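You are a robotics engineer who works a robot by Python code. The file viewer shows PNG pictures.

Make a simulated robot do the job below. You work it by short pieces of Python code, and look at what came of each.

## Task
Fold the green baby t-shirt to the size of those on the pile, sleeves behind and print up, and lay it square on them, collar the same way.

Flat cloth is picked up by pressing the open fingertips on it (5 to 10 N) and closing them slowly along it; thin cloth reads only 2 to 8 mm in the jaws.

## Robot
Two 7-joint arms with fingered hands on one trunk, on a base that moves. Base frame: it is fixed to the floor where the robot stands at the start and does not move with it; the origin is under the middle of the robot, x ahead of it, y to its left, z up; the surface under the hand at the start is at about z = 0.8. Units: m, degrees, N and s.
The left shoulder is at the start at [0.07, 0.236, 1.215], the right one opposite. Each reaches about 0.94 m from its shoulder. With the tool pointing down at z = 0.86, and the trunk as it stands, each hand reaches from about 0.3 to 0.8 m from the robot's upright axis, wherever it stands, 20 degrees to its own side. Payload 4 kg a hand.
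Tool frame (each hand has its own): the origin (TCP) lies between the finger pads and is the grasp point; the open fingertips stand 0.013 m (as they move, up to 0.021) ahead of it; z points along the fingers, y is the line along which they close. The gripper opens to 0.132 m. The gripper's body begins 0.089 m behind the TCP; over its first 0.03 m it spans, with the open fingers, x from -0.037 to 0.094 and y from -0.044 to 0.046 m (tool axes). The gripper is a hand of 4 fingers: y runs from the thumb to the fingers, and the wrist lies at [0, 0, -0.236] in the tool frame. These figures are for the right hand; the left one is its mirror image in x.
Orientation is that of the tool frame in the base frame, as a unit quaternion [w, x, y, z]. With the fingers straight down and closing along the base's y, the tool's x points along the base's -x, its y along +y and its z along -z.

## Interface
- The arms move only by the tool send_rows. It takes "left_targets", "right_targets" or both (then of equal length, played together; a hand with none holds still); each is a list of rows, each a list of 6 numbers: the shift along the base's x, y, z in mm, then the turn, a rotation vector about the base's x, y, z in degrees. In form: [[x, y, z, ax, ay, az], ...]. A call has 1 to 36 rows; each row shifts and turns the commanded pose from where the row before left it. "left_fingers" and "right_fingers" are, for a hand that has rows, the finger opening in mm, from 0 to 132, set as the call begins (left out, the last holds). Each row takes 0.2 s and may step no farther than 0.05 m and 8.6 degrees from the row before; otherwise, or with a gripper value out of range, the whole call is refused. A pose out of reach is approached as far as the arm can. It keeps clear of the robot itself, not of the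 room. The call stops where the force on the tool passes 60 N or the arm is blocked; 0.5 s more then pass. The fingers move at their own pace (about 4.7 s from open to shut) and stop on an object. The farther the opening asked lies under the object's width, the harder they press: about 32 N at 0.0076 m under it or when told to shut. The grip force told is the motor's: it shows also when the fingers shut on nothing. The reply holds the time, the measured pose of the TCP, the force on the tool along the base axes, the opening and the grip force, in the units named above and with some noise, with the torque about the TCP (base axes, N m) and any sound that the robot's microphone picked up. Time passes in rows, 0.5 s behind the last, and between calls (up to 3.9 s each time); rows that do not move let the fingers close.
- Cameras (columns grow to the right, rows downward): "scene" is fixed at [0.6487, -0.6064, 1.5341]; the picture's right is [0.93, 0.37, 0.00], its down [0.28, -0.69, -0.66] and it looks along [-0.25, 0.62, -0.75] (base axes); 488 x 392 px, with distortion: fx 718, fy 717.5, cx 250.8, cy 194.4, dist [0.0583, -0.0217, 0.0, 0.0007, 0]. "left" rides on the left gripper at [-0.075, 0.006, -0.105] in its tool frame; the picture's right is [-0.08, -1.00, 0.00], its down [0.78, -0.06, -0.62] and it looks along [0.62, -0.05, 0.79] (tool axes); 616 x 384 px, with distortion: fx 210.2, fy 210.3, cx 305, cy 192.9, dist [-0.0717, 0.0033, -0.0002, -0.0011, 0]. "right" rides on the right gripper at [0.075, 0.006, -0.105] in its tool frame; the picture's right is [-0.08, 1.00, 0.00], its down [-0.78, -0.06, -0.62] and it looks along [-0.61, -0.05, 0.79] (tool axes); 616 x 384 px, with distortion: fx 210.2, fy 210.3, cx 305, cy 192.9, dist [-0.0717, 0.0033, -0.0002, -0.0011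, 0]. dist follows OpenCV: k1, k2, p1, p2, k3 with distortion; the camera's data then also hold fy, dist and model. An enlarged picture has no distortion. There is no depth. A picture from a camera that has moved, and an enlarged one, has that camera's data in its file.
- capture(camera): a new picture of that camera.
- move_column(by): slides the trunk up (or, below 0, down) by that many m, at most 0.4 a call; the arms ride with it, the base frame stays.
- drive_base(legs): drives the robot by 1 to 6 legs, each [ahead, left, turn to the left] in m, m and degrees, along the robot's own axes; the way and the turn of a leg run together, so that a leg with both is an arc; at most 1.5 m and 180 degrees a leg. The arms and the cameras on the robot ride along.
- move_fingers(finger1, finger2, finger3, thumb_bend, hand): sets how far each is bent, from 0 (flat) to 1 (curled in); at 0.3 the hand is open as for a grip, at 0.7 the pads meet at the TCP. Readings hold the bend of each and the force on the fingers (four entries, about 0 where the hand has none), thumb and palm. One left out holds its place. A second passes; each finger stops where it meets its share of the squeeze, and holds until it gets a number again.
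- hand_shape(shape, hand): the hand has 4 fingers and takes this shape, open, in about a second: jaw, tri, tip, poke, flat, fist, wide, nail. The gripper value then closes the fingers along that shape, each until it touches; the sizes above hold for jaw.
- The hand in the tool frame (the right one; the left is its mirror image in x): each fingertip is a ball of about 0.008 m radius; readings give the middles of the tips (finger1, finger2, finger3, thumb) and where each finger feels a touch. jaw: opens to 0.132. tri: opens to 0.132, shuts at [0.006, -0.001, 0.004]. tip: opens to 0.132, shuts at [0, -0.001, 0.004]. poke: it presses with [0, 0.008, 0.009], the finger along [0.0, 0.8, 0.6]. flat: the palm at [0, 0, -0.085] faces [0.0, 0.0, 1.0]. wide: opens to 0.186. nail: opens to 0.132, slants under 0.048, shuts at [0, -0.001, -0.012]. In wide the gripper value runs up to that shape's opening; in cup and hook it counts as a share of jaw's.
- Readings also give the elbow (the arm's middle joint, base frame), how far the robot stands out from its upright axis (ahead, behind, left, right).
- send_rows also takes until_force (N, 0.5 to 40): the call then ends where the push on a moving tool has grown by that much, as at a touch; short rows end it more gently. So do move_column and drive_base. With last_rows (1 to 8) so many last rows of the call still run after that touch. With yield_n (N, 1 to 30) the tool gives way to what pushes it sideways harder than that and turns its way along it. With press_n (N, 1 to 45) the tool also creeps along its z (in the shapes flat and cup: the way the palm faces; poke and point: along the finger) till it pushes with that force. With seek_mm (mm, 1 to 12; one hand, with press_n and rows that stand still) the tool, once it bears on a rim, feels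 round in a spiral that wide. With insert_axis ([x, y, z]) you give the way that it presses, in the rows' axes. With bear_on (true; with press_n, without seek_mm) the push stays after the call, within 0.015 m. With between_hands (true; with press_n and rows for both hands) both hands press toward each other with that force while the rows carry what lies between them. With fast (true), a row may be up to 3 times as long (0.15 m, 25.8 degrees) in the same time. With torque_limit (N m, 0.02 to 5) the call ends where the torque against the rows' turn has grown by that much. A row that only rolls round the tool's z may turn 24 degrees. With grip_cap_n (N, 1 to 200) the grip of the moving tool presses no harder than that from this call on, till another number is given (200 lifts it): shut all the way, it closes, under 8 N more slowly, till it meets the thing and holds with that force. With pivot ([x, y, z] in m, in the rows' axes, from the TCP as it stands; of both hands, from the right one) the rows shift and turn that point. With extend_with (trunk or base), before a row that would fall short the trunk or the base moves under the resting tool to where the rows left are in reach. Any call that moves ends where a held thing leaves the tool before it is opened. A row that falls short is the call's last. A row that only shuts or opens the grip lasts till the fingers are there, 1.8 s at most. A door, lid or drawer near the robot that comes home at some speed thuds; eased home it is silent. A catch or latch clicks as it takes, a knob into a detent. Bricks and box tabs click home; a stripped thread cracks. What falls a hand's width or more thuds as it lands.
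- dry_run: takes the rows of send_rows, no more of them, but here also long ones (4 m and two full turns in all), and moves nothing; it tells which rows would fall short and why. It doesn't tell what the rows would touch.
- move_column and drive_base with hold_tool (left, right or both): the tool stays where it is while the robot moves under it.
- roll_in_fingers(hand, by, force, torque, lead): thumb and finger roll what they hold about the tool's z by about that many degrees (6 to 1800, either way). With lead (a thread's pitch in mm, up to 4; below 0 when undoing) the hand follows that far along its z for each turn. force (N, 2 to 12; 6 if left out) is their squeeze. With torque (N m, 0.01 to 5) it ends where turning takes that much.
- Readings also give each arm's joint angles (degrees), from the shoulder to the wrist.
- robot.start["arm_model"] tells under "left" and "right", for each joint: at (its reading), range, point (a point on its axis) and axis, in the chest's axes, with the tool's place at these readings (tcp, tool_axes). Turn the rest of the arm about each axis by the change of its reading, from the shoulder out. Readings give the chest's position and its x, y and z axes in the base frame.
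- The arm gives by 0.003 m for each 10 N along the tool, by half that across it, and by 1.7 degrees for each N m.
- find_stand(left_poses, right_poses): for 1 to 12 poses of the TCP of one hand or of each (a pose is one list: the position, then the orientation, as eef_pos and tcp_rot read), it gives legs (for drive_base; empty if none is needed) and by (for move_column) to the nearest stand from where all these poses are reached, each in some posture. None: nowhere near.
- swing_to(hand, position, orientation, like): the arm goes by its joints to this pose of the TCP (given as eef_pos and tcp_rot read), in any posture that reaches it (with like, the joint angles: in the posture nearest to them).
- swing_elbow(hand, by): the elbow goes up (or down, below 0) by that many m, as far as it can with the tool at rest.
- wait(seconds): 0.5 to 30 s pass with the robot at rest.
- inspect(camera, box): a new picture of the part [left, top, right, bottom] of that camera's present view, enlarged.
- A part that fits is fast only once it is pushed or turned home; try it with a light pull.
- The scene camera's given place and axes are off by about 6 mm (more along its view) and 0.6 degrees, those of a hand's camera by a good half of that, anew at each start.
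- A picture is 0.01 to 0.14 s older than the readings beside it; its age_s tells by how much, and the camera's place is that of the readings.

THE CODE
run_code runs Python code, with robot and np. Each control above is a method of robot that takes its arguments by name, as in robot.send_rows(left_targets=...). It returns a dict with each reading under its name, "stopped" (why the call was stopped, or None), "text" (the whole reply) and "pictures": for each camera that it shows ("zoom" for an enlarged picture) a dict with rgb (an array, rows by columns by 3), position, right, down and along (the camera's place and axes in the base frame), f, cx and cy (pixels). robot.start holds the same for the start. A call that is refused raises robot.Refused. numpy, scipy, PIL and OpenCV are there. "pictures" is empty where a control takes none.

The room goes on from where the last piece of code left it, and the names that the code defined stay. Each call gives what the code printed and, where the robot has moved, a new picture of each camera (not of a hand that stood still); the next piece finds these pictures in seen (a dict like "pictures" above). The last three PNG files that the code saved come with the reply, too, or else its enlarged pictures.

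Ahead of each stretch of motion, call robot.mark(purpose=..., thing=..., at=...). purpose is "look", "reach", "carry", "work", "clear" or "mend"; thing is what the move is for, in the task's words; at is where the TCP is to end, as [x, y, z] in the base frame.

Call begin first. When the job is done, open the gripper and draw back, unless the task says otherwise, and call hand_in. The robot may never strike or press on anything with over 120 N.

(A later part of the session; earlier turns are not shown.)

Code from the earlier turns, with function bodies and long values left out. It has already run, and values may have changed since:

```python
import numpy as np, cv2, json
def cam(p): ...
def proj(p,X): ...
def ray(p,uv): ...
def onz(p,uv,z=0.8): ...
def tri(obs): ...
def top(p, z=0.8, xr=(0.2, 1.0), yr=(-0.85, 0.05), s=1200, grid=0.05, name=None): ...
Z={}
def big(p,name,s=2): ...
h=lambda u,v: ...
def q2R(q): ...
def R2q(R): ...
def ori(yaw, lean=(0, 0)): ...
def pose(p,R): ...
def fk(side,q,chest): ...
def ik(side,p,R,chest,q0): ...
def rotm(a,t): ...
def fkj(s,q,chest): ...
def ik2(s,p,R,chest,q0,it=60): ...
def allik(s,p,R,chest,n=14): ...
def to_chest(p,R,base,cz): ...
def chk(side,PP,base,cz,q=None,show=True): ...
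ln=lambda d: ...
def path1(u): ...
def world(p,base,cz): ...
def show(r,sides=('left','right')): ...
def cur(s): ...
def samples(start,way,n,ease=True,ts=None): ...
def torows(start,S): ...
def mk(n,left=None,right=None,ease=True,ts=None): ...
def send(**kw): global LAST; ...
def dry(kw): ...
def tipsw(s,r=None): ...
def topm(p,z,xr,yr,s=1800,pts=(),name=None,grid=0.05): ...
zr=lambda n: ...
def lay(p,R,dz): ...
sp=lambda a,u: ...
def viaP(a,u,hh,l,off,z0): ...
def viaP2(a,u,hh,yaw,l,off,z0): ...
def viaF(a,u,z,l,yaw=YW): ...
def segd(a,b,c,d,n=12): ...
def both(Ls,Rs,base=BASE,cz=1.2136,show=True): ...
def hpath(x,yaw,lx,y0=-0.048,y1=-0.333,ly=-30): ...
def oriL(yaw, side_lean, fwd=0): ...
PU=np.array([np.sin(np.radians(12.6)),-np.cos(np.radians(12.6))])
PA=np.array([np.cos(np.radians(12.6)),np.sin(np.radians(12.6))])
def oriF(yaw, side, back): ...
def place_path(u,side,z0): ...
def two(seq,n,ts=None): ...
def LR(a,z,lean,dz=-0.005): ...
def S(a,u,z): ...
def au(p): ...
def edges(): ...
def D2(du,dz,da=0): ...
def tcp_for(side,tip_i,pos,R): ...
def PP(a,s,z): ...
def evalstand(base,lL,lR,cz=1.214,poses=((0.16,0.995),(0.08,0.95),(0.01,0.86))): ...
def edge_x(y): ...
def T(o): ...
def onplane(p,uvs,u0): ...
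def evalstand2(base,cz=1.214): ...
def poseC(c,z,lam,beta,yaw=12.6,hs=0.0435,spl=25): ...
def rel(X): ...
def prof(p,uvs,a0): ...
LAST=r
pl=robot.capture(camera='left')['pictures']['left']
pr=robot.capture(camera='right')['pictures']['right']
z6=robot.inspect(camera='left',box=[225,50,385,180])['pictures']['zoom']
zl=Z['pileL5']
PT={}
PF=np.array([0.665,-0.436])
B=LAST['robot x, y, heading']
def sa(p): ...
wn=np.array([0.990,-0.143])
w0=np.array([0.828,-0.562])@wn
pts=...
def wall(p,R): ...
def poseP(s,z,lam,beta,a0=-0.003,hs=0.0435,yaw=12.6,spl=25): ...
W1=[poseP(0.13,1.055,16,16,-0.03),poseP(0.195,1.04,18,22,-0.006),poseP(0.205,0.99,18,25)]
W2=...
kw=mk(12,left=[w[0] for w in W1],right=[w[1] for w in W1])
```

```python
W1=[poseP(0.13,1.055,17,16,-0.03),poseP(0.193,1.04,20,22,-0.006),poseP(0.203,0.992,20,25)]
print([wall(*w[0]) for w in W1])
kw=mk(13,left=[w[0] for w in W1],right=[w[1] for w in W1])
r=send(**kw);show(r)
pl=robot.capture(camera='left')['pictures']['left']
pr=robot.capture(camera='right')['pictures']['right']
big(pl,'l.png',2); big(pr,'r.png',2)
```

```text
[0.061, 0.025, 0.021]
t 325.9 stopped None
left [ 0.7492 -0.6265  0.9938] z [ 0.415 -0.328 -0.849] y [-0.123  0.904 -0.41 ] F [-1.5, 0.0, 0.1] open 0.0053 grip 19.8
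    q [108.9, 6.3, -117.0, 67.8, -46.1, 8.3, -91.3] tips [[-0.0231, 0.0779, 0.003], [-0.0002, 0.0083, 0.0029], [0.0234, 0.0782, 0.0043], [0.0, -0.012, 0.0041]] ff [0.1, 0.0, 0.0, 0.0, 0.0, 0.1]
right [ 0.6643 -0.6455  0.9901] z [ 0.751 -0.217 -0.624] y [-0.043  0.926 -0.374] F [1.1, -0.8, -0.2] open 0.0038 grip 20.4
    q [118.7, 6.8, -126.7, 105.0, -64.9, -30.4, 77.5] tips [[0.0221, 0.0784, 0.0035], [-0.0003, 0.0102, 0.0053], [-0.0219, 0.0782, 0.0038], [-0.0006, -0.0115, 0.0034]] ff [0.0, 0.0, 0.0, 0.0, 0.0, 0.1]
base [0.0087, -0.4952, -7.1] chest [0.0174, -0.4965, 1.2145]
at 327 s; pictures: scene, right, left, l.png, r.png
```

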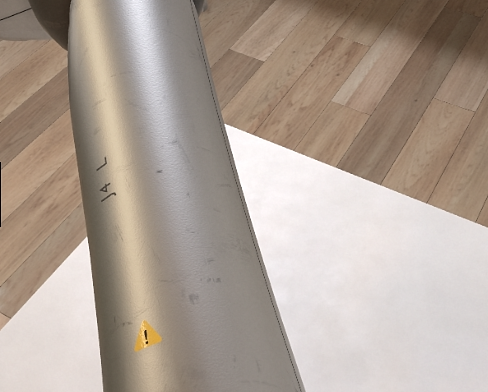

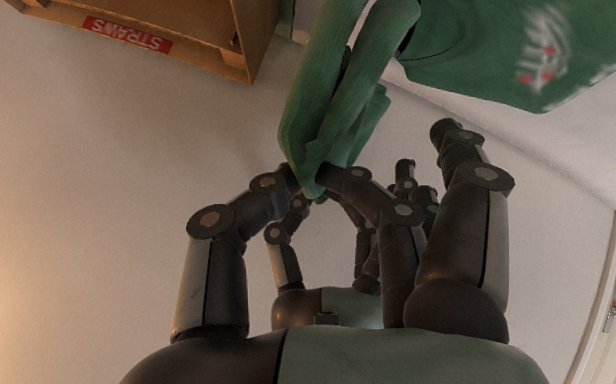

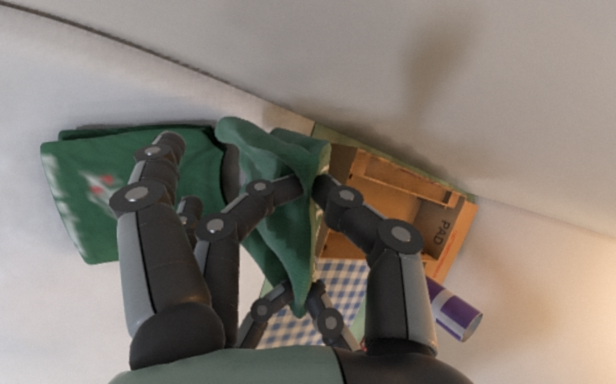

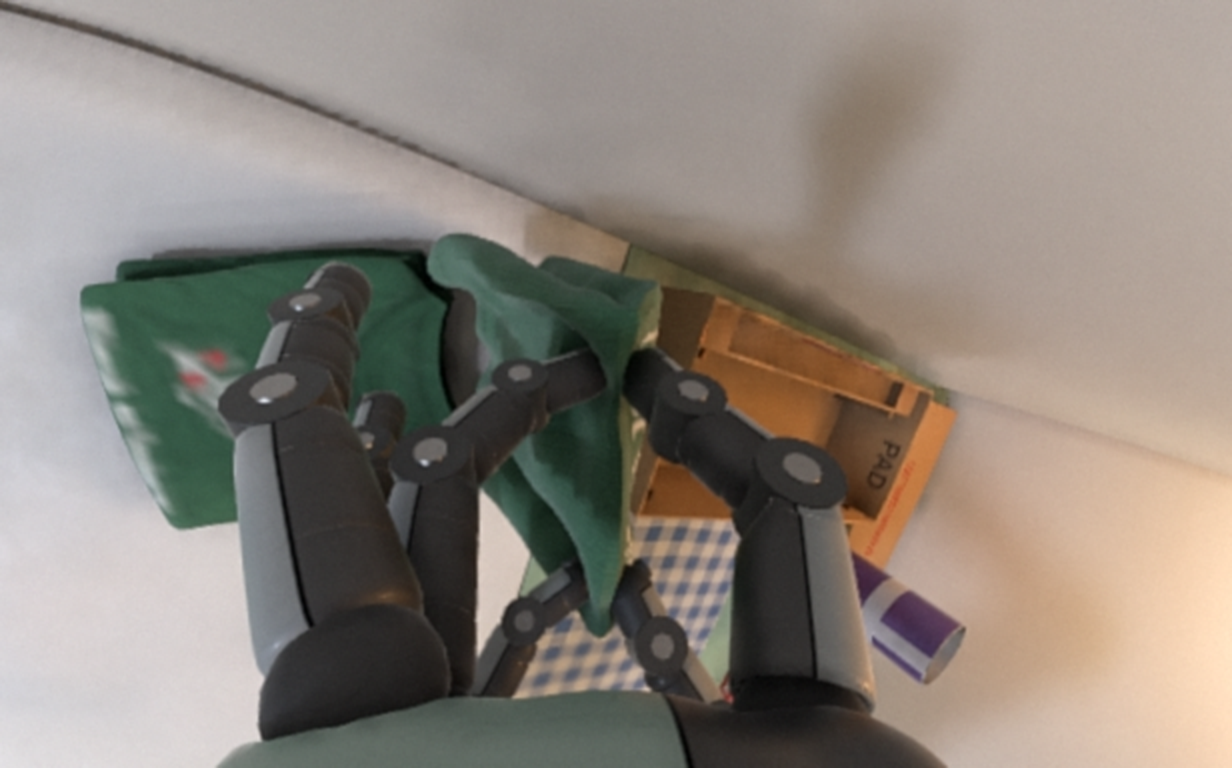

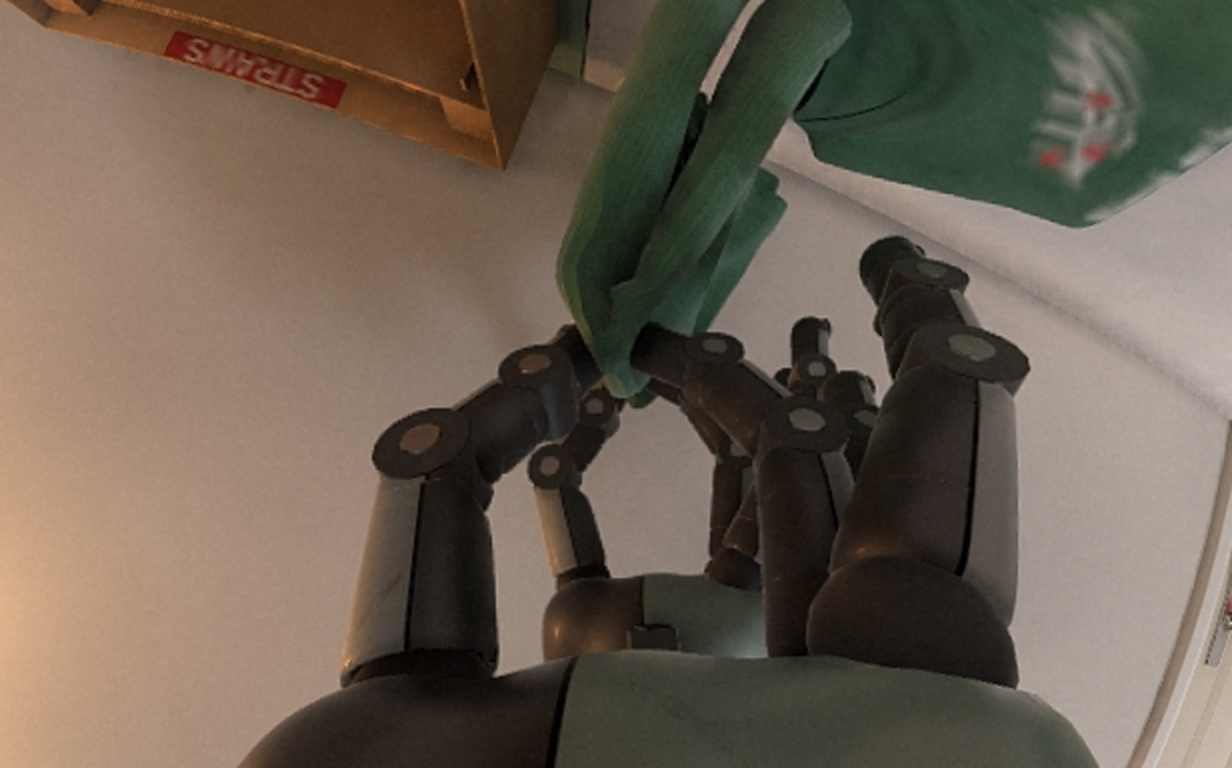

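```python
print('foldF',sa(onz(pl,[h(84,290)],0.832)),'foldN',sa(onz(pl,[h(175,526)],0.83)),'dots',sa(onz(pl,[h(215,358),h(194,381)],0.836)))
print('R: tipF',sa(onz(pr,[h(795,120)],0.827)),'shF',sa(onz(pr,[h(817,160)],0.827)),'foldF',sa(onz(pr,[h(1082,226)],0.829)),'dots',sa(onz(pr,[h(1050,158),h(1094,153),h(1099,102)],0.832)))
for a,b in [((432,262),(787,203)),((455,236),(778,178)),((440,240),(780,190))]:
    X,e=tri([(pl,[h(*a)]),(pr,[h(*b)])]);print('far hem',sa(X),X[2].round(3),e)
def prof2(p,uvs,a0):
    t,v=ray(p,uvs);s=(a0-(t[:2]-PF)@PA)/(v[:,:2]@PA);P=t+v*s[:,None]
    return np.c_[(P[:,:2]-PF)@PU,P[:,2]].round(3).tolist()
print('near hem',prof2(pr,[h(700,260),h(760,165),h(820,70),h(851,25),h(845,0)],-0.066))
print('near collar half',prof2(pr,[h(558,265),h(600,135),h(660,0)],-0.07))
```

```text
foldF [[0.067 0.002]] foldN [[-0.068  0.004]] dots [[0.028 0.052]
 [0.017 0.039]]
R: tipF [[0.038 0.176]] shF [[0.066 0.158]] foldF [[0.065 0.013]] dots [[ 0.021  0.06 ]
 [ 0.012  0.048]
 [-0.014  0.065]]
far hem [0.071 0.166] 0.855 [0.0007, 0.0007]
far hem [0.084 0.179] 0.831 [0.0025, 0.0025]
far hem [0.082 0.173] 0.84 [0.0005, 0.0005]
near hem [[0.186, 0.958], [0.179, 0.929], [0.171, 0.898], [0.166, 0.881], [0.17, 0.872]]
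near collar half [[0.221, 0.97], [0.223, 0.931], [0.22, 0.884]]
at 327 s; pictures: none, as the robot has not moved
```

```python
W2=[poseP(0.198,0.966,20,25),poseP(0.135,0.964,18,25),poseP(0.075,0.94,15,22)]
kw=mk(14,left=[w[0] for w in W2],right=[w[1] for w in W2],ts=[0,0.25,0.62,1]);dry(kw)
r=send(**kw);show(r)
pl=robot.capture(camera='left')['pictures']['left']
pr=robot.capture(camera='right')['pictures']['right']
big(pl,'l.png',2); big(pr,'r.png',2)
```

```text
every row is in reach
left fingertips at the last pose, as now bent (base frame): [[0.731, -0.424, 0.916], [0.72, -0.494, 0.937], [0.688, -0.437, 0.904], [0.724, -0.512, 0.943]]
right fingertips at the last pose, as now bent (base frame): [[0.616, -0.455, 0.894], [0.638, -0.511, 0.931], [0.649, -0.441, 0.922], [0.639, -0.531, 0.94]]
t 330.8 stopped None
left [ 0.7206 -0.5003  0.9426] z [ 0.325 -0.308 -0.894] y [-0.159  0.914 -0.373] F [-1.2, -0.1, -0.2] open 0.0053 grip 19.9
    q [108.5, 23.7, -120.0, 83.3, -45.0, 7.6, -95.9] tips [[-0.0231, 0.0779, 0.003], [-0.0002, 0.0083, 0.0029], [0.0234, 0.0782, 0.0043], [0.0, -0.012, 0.0041]] ff [0.1, 0.1, 0.0, 0.0, 0.1, 0.0]
right [ 0.6358 -0.5185  0.9372] z [ 0.688 -0.207 -0.695] y [-0.077  0.932 -0.353] F [0.6, -0.8, 0.0] open 0.0038 grip 19.1
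    q [110.5, -11.1, -121.1, 91.4, -72.1, -23.4, 84.2] tips [[0.0221, 0.0784, 0.0035], [-0.0003, 0.0102, 0.0053], [-0.0219, 0.0782, 0.0038], [-0.0006, -0.0115, 0.0034]] ff [0.0, 0.0, 0.1, 0.1, 0.0, 0.1]
base [0.0087, -0.4952, -7.1] chest [0.0175, -0.4955, 1.2154]
at 331 s; pictures: scene, right, left, l.png, r.png
```

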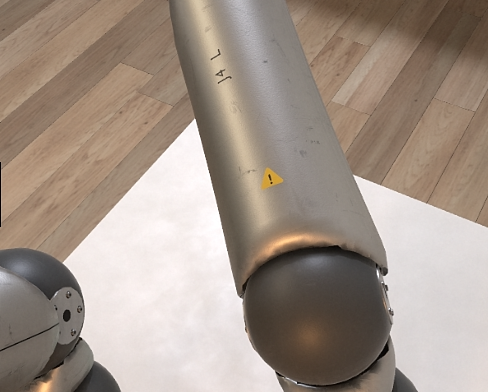

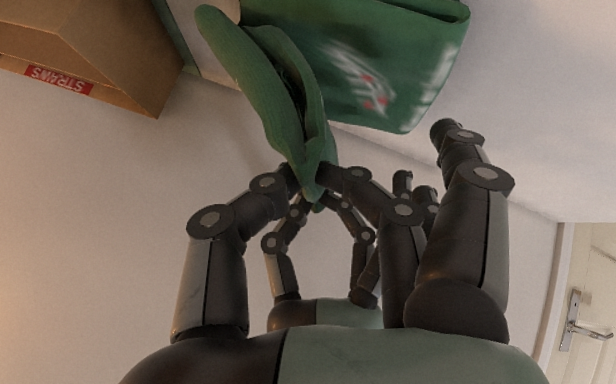

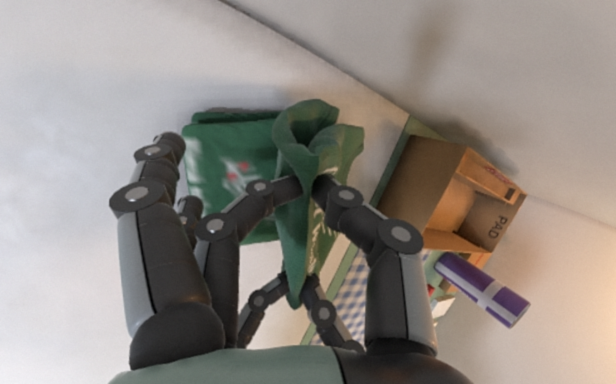

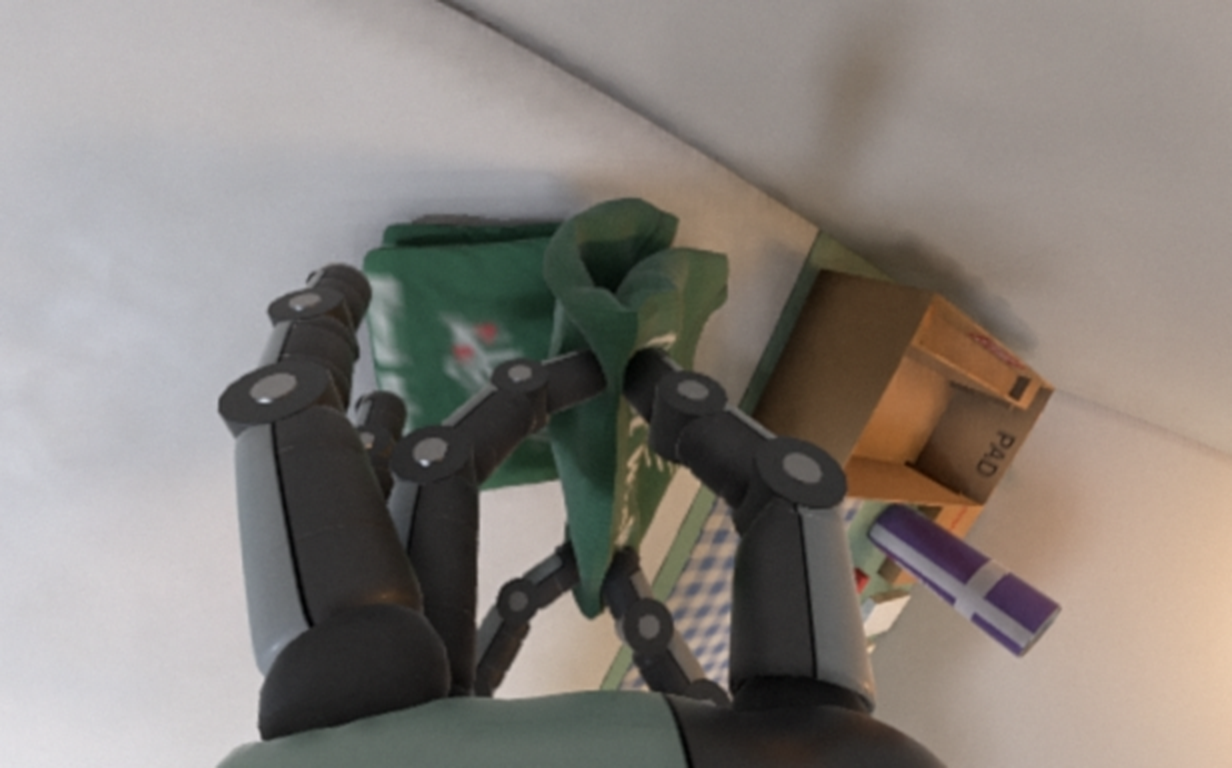

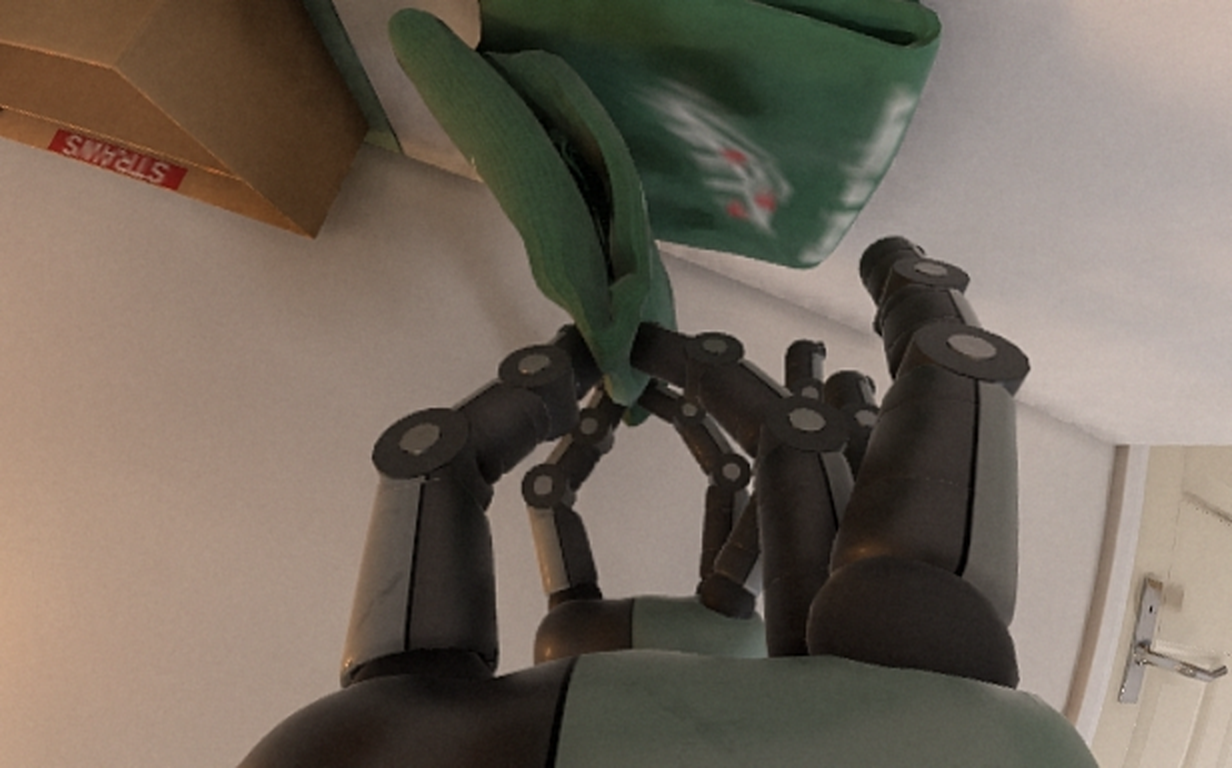

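```python
z1=robot.inspect(camera='left',box=[230,80,390,190])['pictures']['zoom'];big(z1,'a.png',2)
z2=robot.inspect(camera='right',box=[180,0,380,140])['pictures']['zoom'];big(z2,'b.png',2)
for z in (0.825,0.835,0.85):
    print(z,'hem far corner',sa(onz(pl,[h(678,218),h(635,198)],z)).tolist(),'far shoulder',sa(onz(pl,[h(727,255)],z)).tolist(),'| near shoulder',sa(onz(pr,[h(400,10)],z)).tolist(),'near hem',sa(onz(pr,[h(485,52),h(545,52)],z)).tolist())
print('pile foldF',sa(onz(pl,[h(366,255)],0.832)),'dots',sa(onz(pl,[h(487,332),h(463,353)],0.836)))
```

```text
0.825 hem far corner [[0.082, 0.167], [0.092, 0.139]] far shoulder [[0.06, 0.206]] | near shoulder [[-0.07, 0.195]] near hem [[-0.052, 0.165], [-0.053, 0.137]]
0.835 hem far corner [[0.082, 0.161], [0.092, 0.134]] far shoulder [[0.062, 0.198]] | near shoulder [[-0.078, 0.184]] near hem [[-0.061, 0.156], [-0.062, 0.13]]
0.85 hem far corner [[0.082, 0.152], [0.091, 0.126]] far shoulder [[0.063, 0.187]] | near shoulder [[-0.089, 0.167]] near hem [[-0.074, 0.142], [-0.074, 0.12]]
pile foldF [[0.065 0.002]] dots [[0.026 0.052]
 [0.016 0.039]]
at 331 s; pictures: a.png, b.png
```

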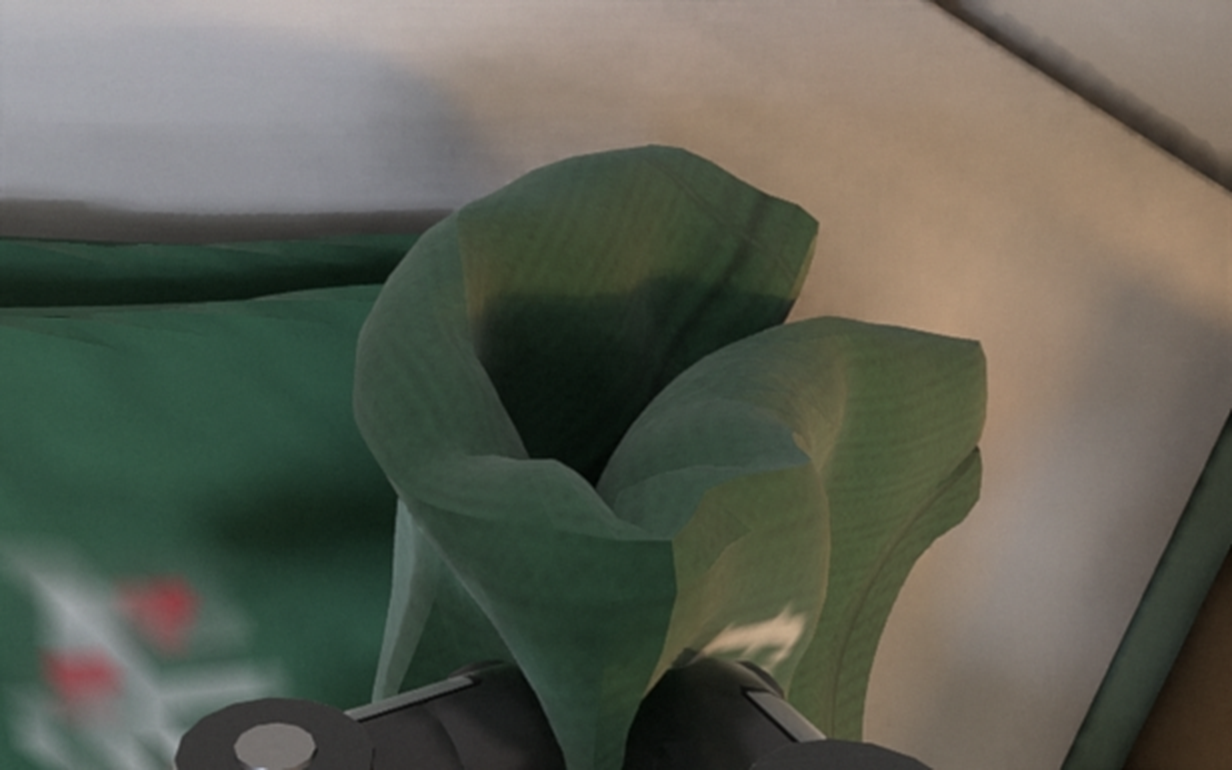

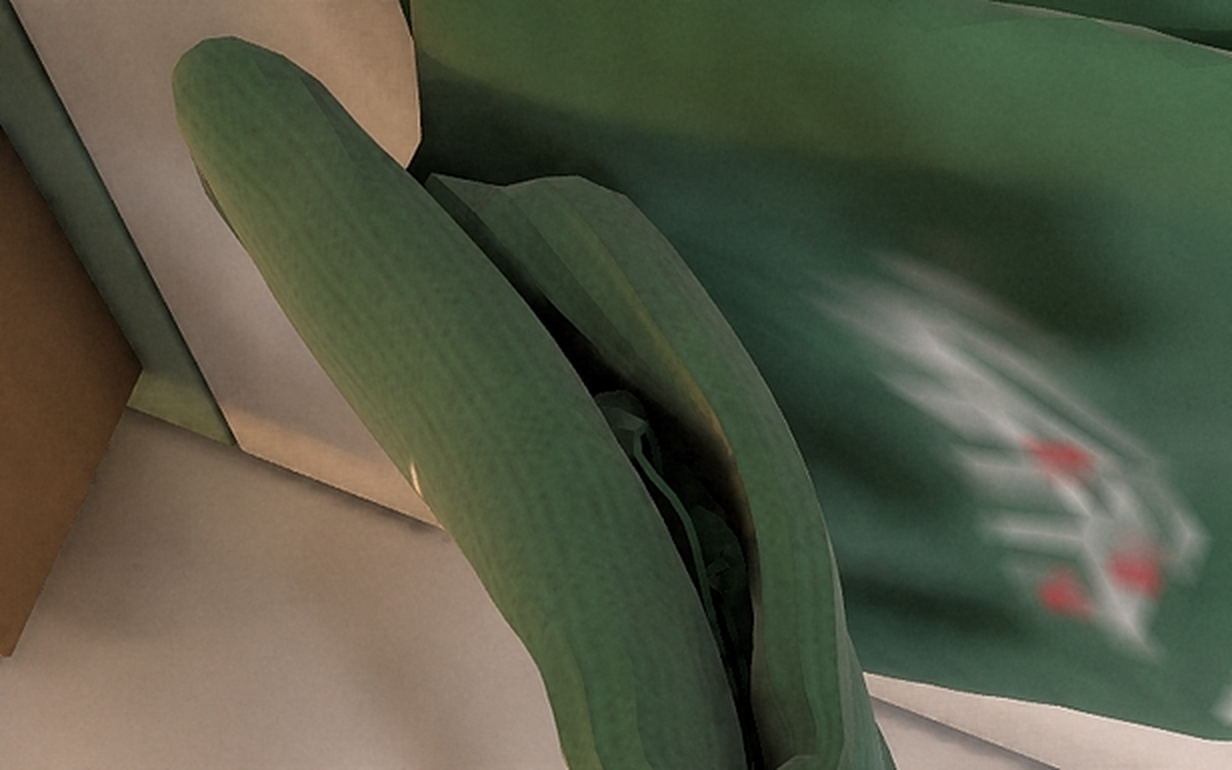

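```python
W3=[poseP(0.038,0.905,13,18,-0.005),poseP(0.014,0.866,11,13,-0.006)]
kw=mk(9,left=[w[0] for w in W3],right=[w[1] for w in W3]);dry(kw)
r=send(**kw);show(r)
pl=robot.capture(camera='left')['pictures']['left']
pr=robot.capture(camera='right')['pictures']['right']
big(pl,'l.png',2); big(pr,'r.png',2)
topm(pl,0.845,(0.56,0.84),(-0.68,-0.38),s=2500,name='c.png',pts=[PT[k] for k in('tipN','tipF','shN','shF','foldF','foldN')])
```

```text
every row is in reach
left fingertips at the last pose, as now bent (base frame): [[0.712, -0.362, 0.852], [0.704, -0.435, 0.863], [0.669, -0.373, 0.842], [0.708, -0.453, 0.866]]
right fingertips at the last pose, as now bent (base frame): [[0.593, -0.392, 0.832], [0.621, -0.453, 0.859], [0.628, -0.381, 0.859], [0.623, -0.473, 0.864]]
t 333.6 stopped None
left [ 0.7047 -0.4416  0.8679] z [ 0.236 -0.173 -0.956] y [-0.189  0.957 -0.22 ] F [-0.9, 0.0, 0.8] open 0.0053 grip 20.4
    q [105.2, 22.8, -126.6, 80.8, -46.5, 9.6, -98.9] tips [[-0.0231, 0.0779, 0.003], [-0.0002, 0.0083, 0.0029], [0.0234, 0.0782, 0.0043], [0.0, -0.012, 0.0041]] ff [0.0, 0.1, 0.1, 0.0, 0.0, 0.0]
right [ 0.6193 -0.461   0.8649] z [ 0.615 -0.074 -0.785] y [-0.144  0.968 -0.204] F [0.5, -0.6, 0.6] open 0.0038 grip 20.3
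    q [100.4, -12.0, -119.2, 84.9, -64.8, -25.3, 79.1] tips [[0.0221, 0.0784, 0.0035], [-0.0003, 0.0102, 0.0053], [-0.0219, 0.0782, 0.0038], [-0.0006, -0.0115, 0.0034]] ff [0.1, 0.0, 0.0, 0.1, 0.0, 0.0]
base [0.0087, -0.4952, -7.1] chest [0.0177, -0.4954, 1.2155]
at 334 s; pictures: scene, right, left, l.png, r.png, c.png
```

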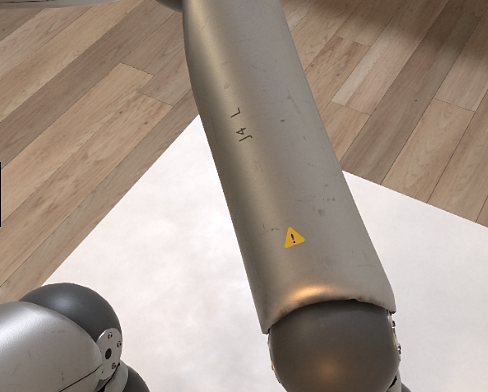

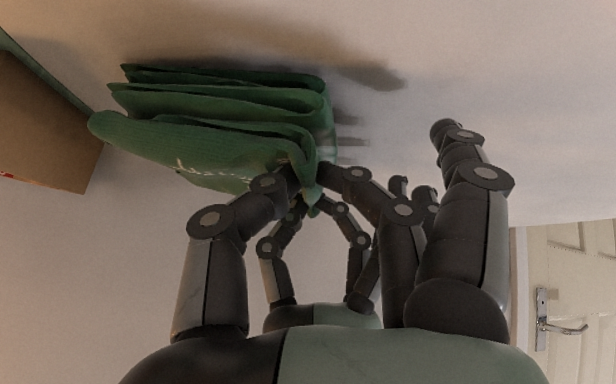

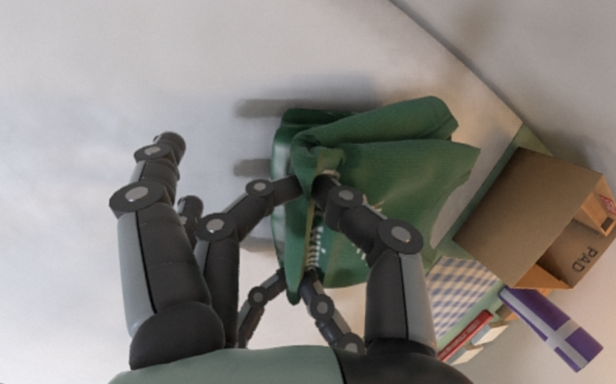

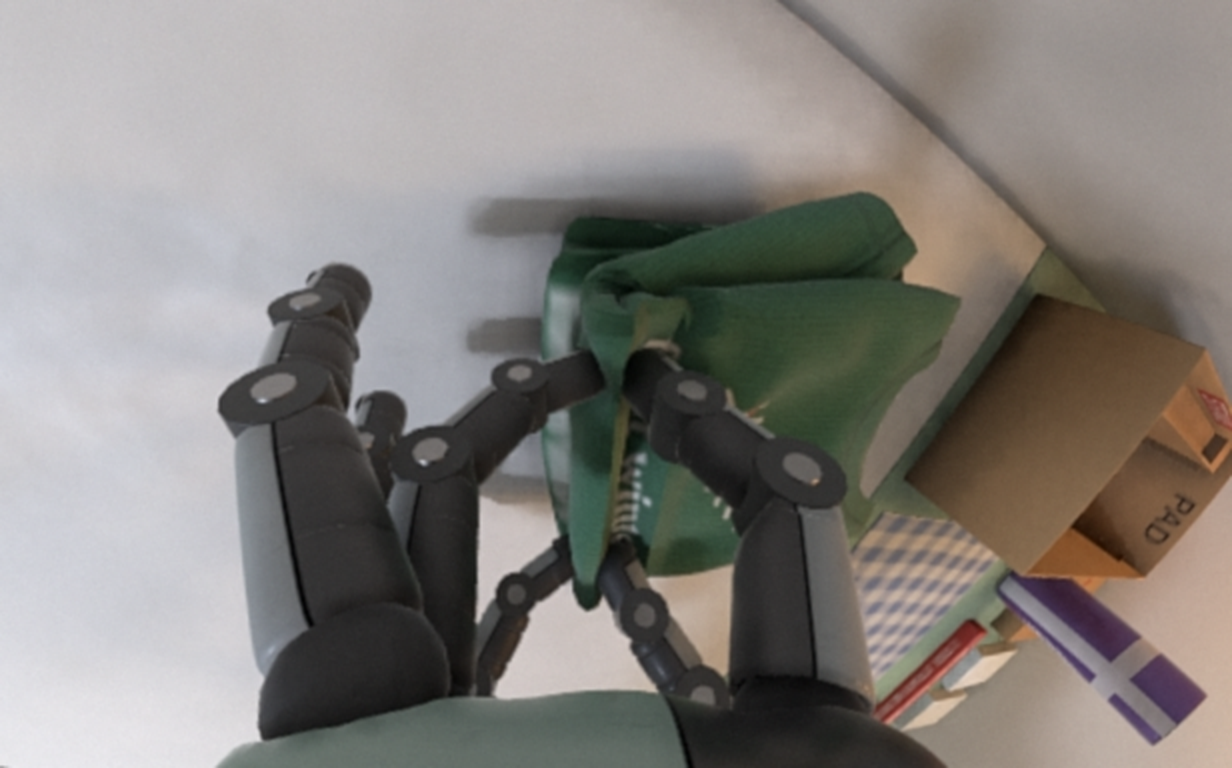

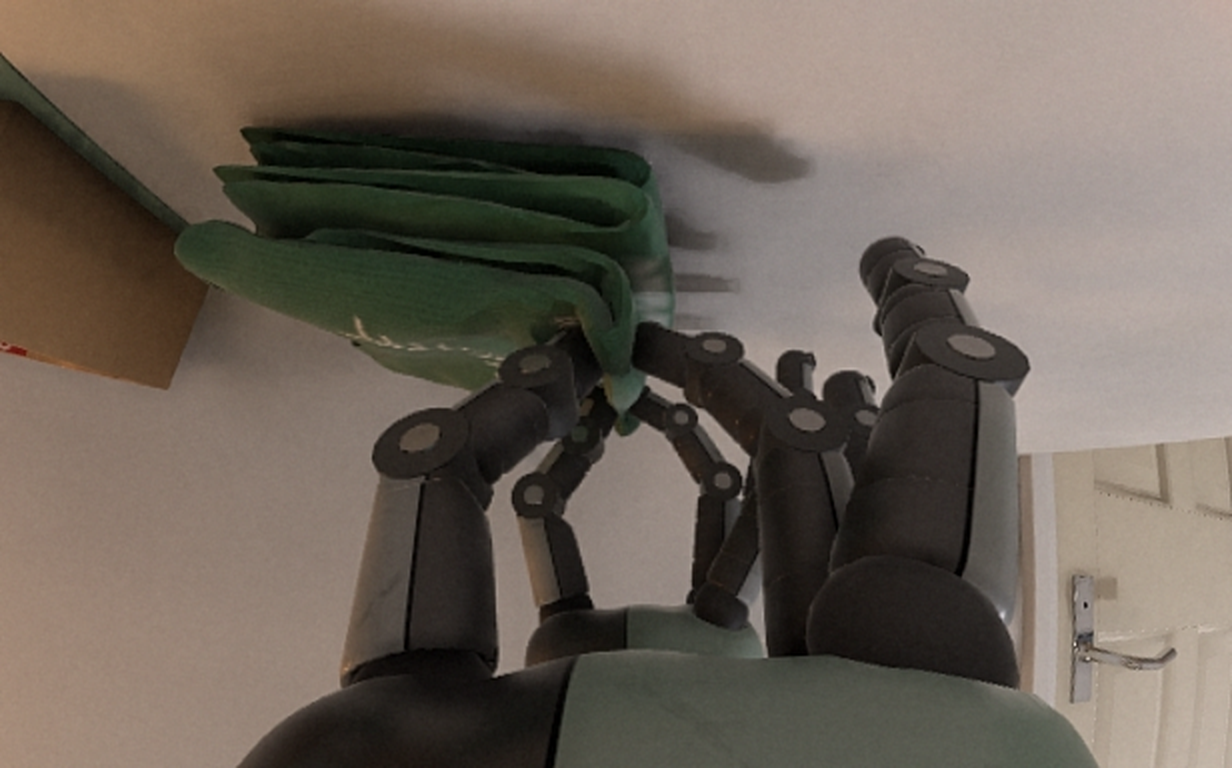

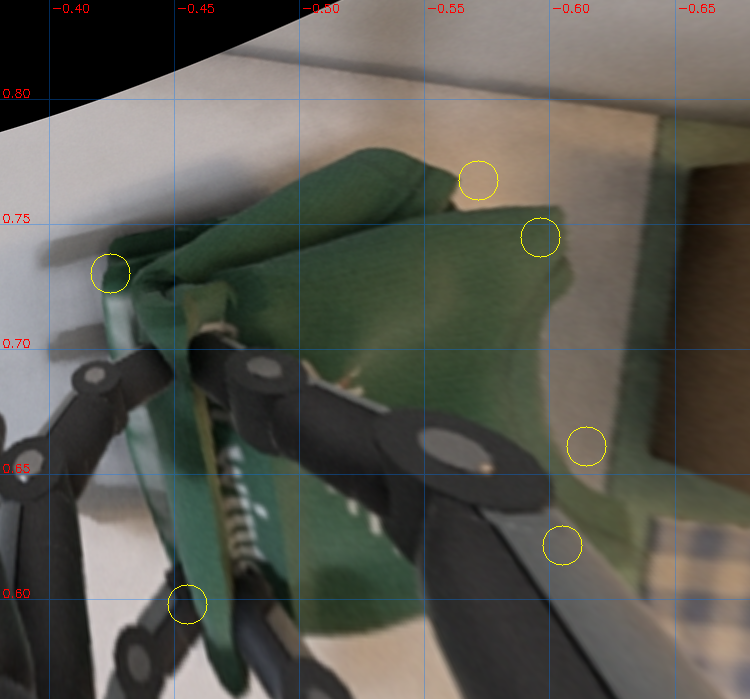

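```python
z1=robot.inspect(camera='left',box=[270,85,490,300])['pictures']['zoom'];big(z1,'a.png',2)
z2=robot.inspect(camera='right',box=[75,50,350,220])['pictures']['zoom'];big(z2,'b.png',2)
for z in (0.835,0.845,0.855):
    print(z,'L hem far',sa(onz(pl,[h(870,193),h(916,250)],z)).tolist(),'far sh',sa(onz(pl,[h(961,298)],z)).tolist(),'far tip',sa(onz(pl,[h(941,345)],z)).tolist(),'neck',sa(onz(pl,[h(862,470)],z)).tolist(),'near tip?',sa(onz(pl,[h(872,510),h(852,550)],z)).tolist(),'near edge',sa(onz(pl,[h(680,575)],z)).tolist())
for a0 in(-0.07,-0.08,-0.09):
    print(a0,'R near sh',prof2(pr,[h(176,250),h(215,222),h(400,262),h(560,285)],a0),'pile sh',prof2(pr,[h(214,168),h(242,128),h(645,200)],a0))
```

```text
0.835 L hem far [[0.093, 0.125], [0.072, 0.158]] far sh [[0.051, 0.199]] far tip [[0.026, 0.197]] neck [[-0.05, 0.176]] near tip? [[-0.085, 0.198], [-0.12, 0.197]] near edge [[-0.109, 0.071]]
0.845 L hem far [[0.093, 0.115], [0.074, 0.146]] far sh [[0.054, 0.184]] far tip [[0.031, 0.183]] neck [[-0.04, 0.162]] near tip? [[-0.073, 0.184], [-0.106, 0.182]] near edge [[-0.095, 0.065]]
0.855 L hem far [[0.093, 0.105], [0.075, 0.134]] far sh [[0.057, 0.169]] far tip [[0.035, 0.168]] neck [[-0.03, 0.149]] near tip? [[-0.061, 0.169], [-0.091, 0.168]] near edge [[-0.082, 0.059]]
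-0.07 R near sh [[0.183, 0.843], [0.168, 0.83], [0.081, 0.844], [0.029, 0.848]] pile sh [[0.184, 0.805], [0.18, 0.785], [0.009, 0.818]]
-0.08 R near sh [[0.164, 0.848], [0.151, 0.837], [0.072, 0.85], [0.025, 0.853]] pile sh [[0.165, 0.814], [0.161, 0.796], [0.007, 0.827]]
-0.09 R near sh [[0.145, 0.854], [0.133, 0.844], [0.064, 0.855], [0.022, 0.859]] pile sh [[0.146, 0.824], [0.143, 0.808], [0.006, 0.835]]
at 334 s; pictures: a.png, b.png
```

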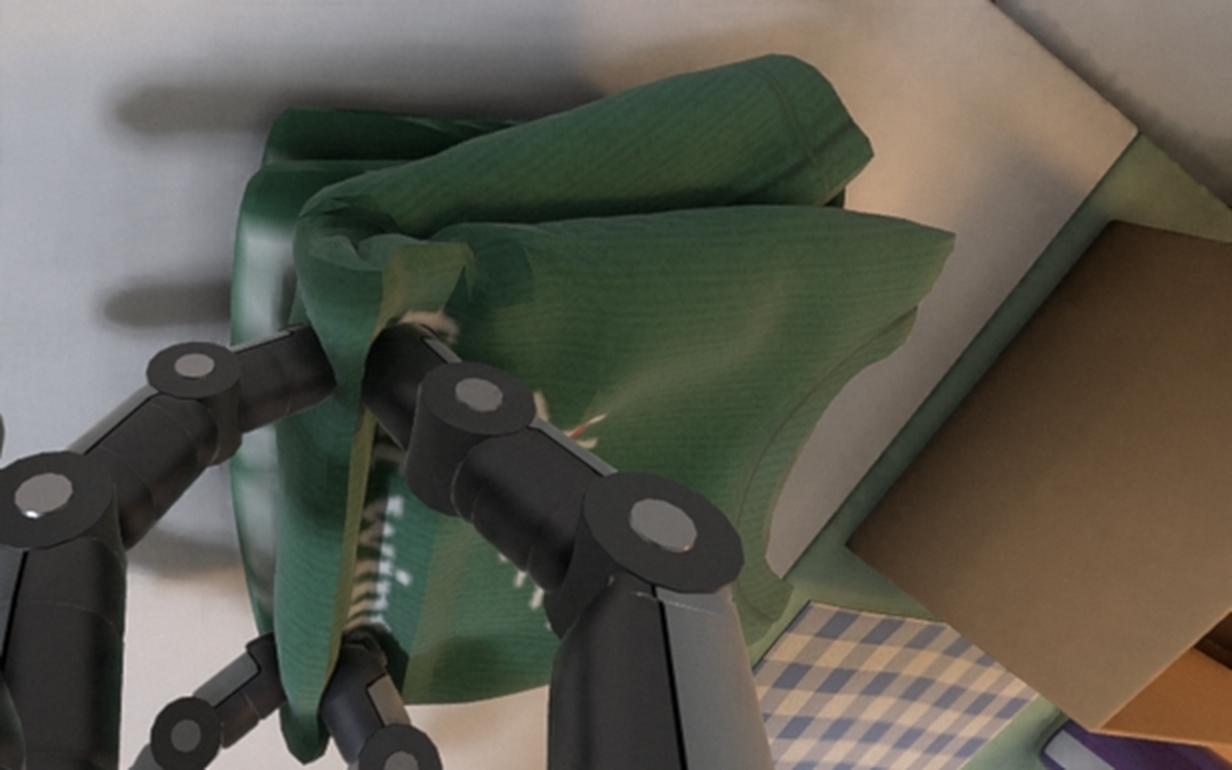

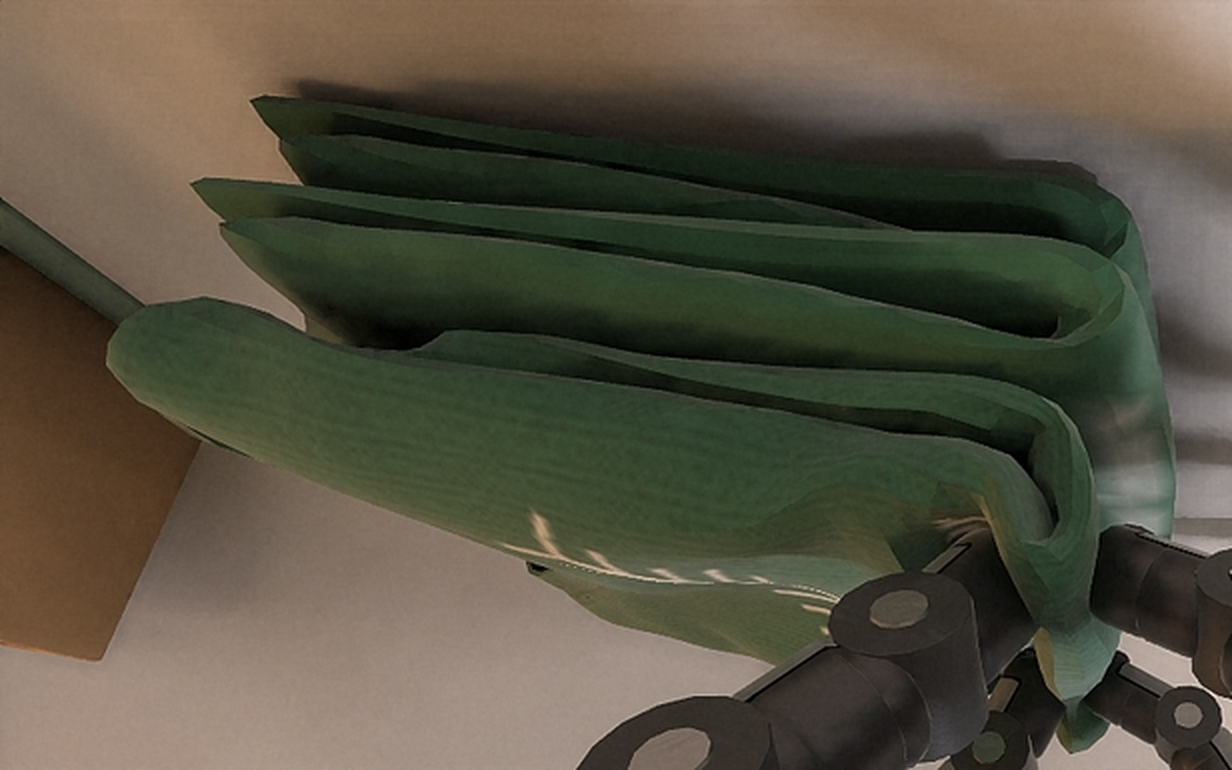

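```python
W4=[poseP(0.04,0.915,11,15,-0.006),poseP(0.085,0.963,11,18,-0.007),poseP(0.14,0.992,12,20,-0.008)]
print([wall(*w[0]) for w in W4])
kw=mk(12,left=[w[0] for w in W4],right=[w[1] for w in W4]);dry(kw)
robot.mark(purpose='mend',thing='green baby t-shirt (lay the hem half straight on the pile)',at=list(PP(0.04,0.014,0.866)))
r=send(**kw);show(r)
pl=robot.capture(camera='left')['pictures']['left']
pr=robot.capture(camera='right')['pictures']['right']
z1=robot.inspect(camera='left',box=[200,80,400,220])['pictures']['zoom'];big(z1,'a.png',2)
big(pr,'r.png',2)
```

```text
[0.059, 0.046, 0.03]
every row is in reach
left fingertips at the last pose, as now bent (base frame): [[0.739, -0.488, 0.969], [0.73, -0.559, 0.988], [0.696, -0.5, 0.959], [0.733, -0.576, 0.994]]
right fingertips at the last pose, as now bent (base frame): [[0.623, -0.519, 0.948], [0.648, -0.576, 0.983], [0.658, -0.506, 0.975], [0.649, -0.596, 0.991]]
t 337.2 stopped None
left [ 0.7305 -0.5652  0.994 ] z [ 0.271 -0.289 -0.918] y [-0.173  0.924 -0.342] F [-1.2, 0.3, 0.0] open 0.0053 grip 19.7
    q [111.3, 11.4, -118.1, 69.2, -51.3, 19.0, -94.4] tips [[-0.0231, 0.0779, 0.003], [-0.0002, 0.0083, 0.0029], [0.0234, 0.0782, 0.0043], [0.0, -0.012, 0.0041]] ff [0.1, 0.0, 0.0, 0.1, 0.0, 0.0]
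right [ 0.6455 -0.5845  0.989 ] z [ 0.636 -0.185 -0.749] y [-0.103  0.942 -0.32 ] F [0.4, -0.5, 0.3] open 0.0038 grip 20.0
    q [114.3, 4.0, -115.1, 98.1, -72.7, -20.1, 73.9] tips [[0.0221, 0.0784, 0.0035], [-0.0003, 0.0102, 0.0053], [-0.0219, 0.0782, 0.0038], [-0.0006, -0.0115, 0.0034]] ff [0.0, 0.1, 0.1, 0.1, 0.0, 0.1]
base [0.0087, -0.4952, -7.1] chest [0.0177, -0.4964, 1.2143]
at 338 s; pictures: scene, right, left, a.png, r.png
```

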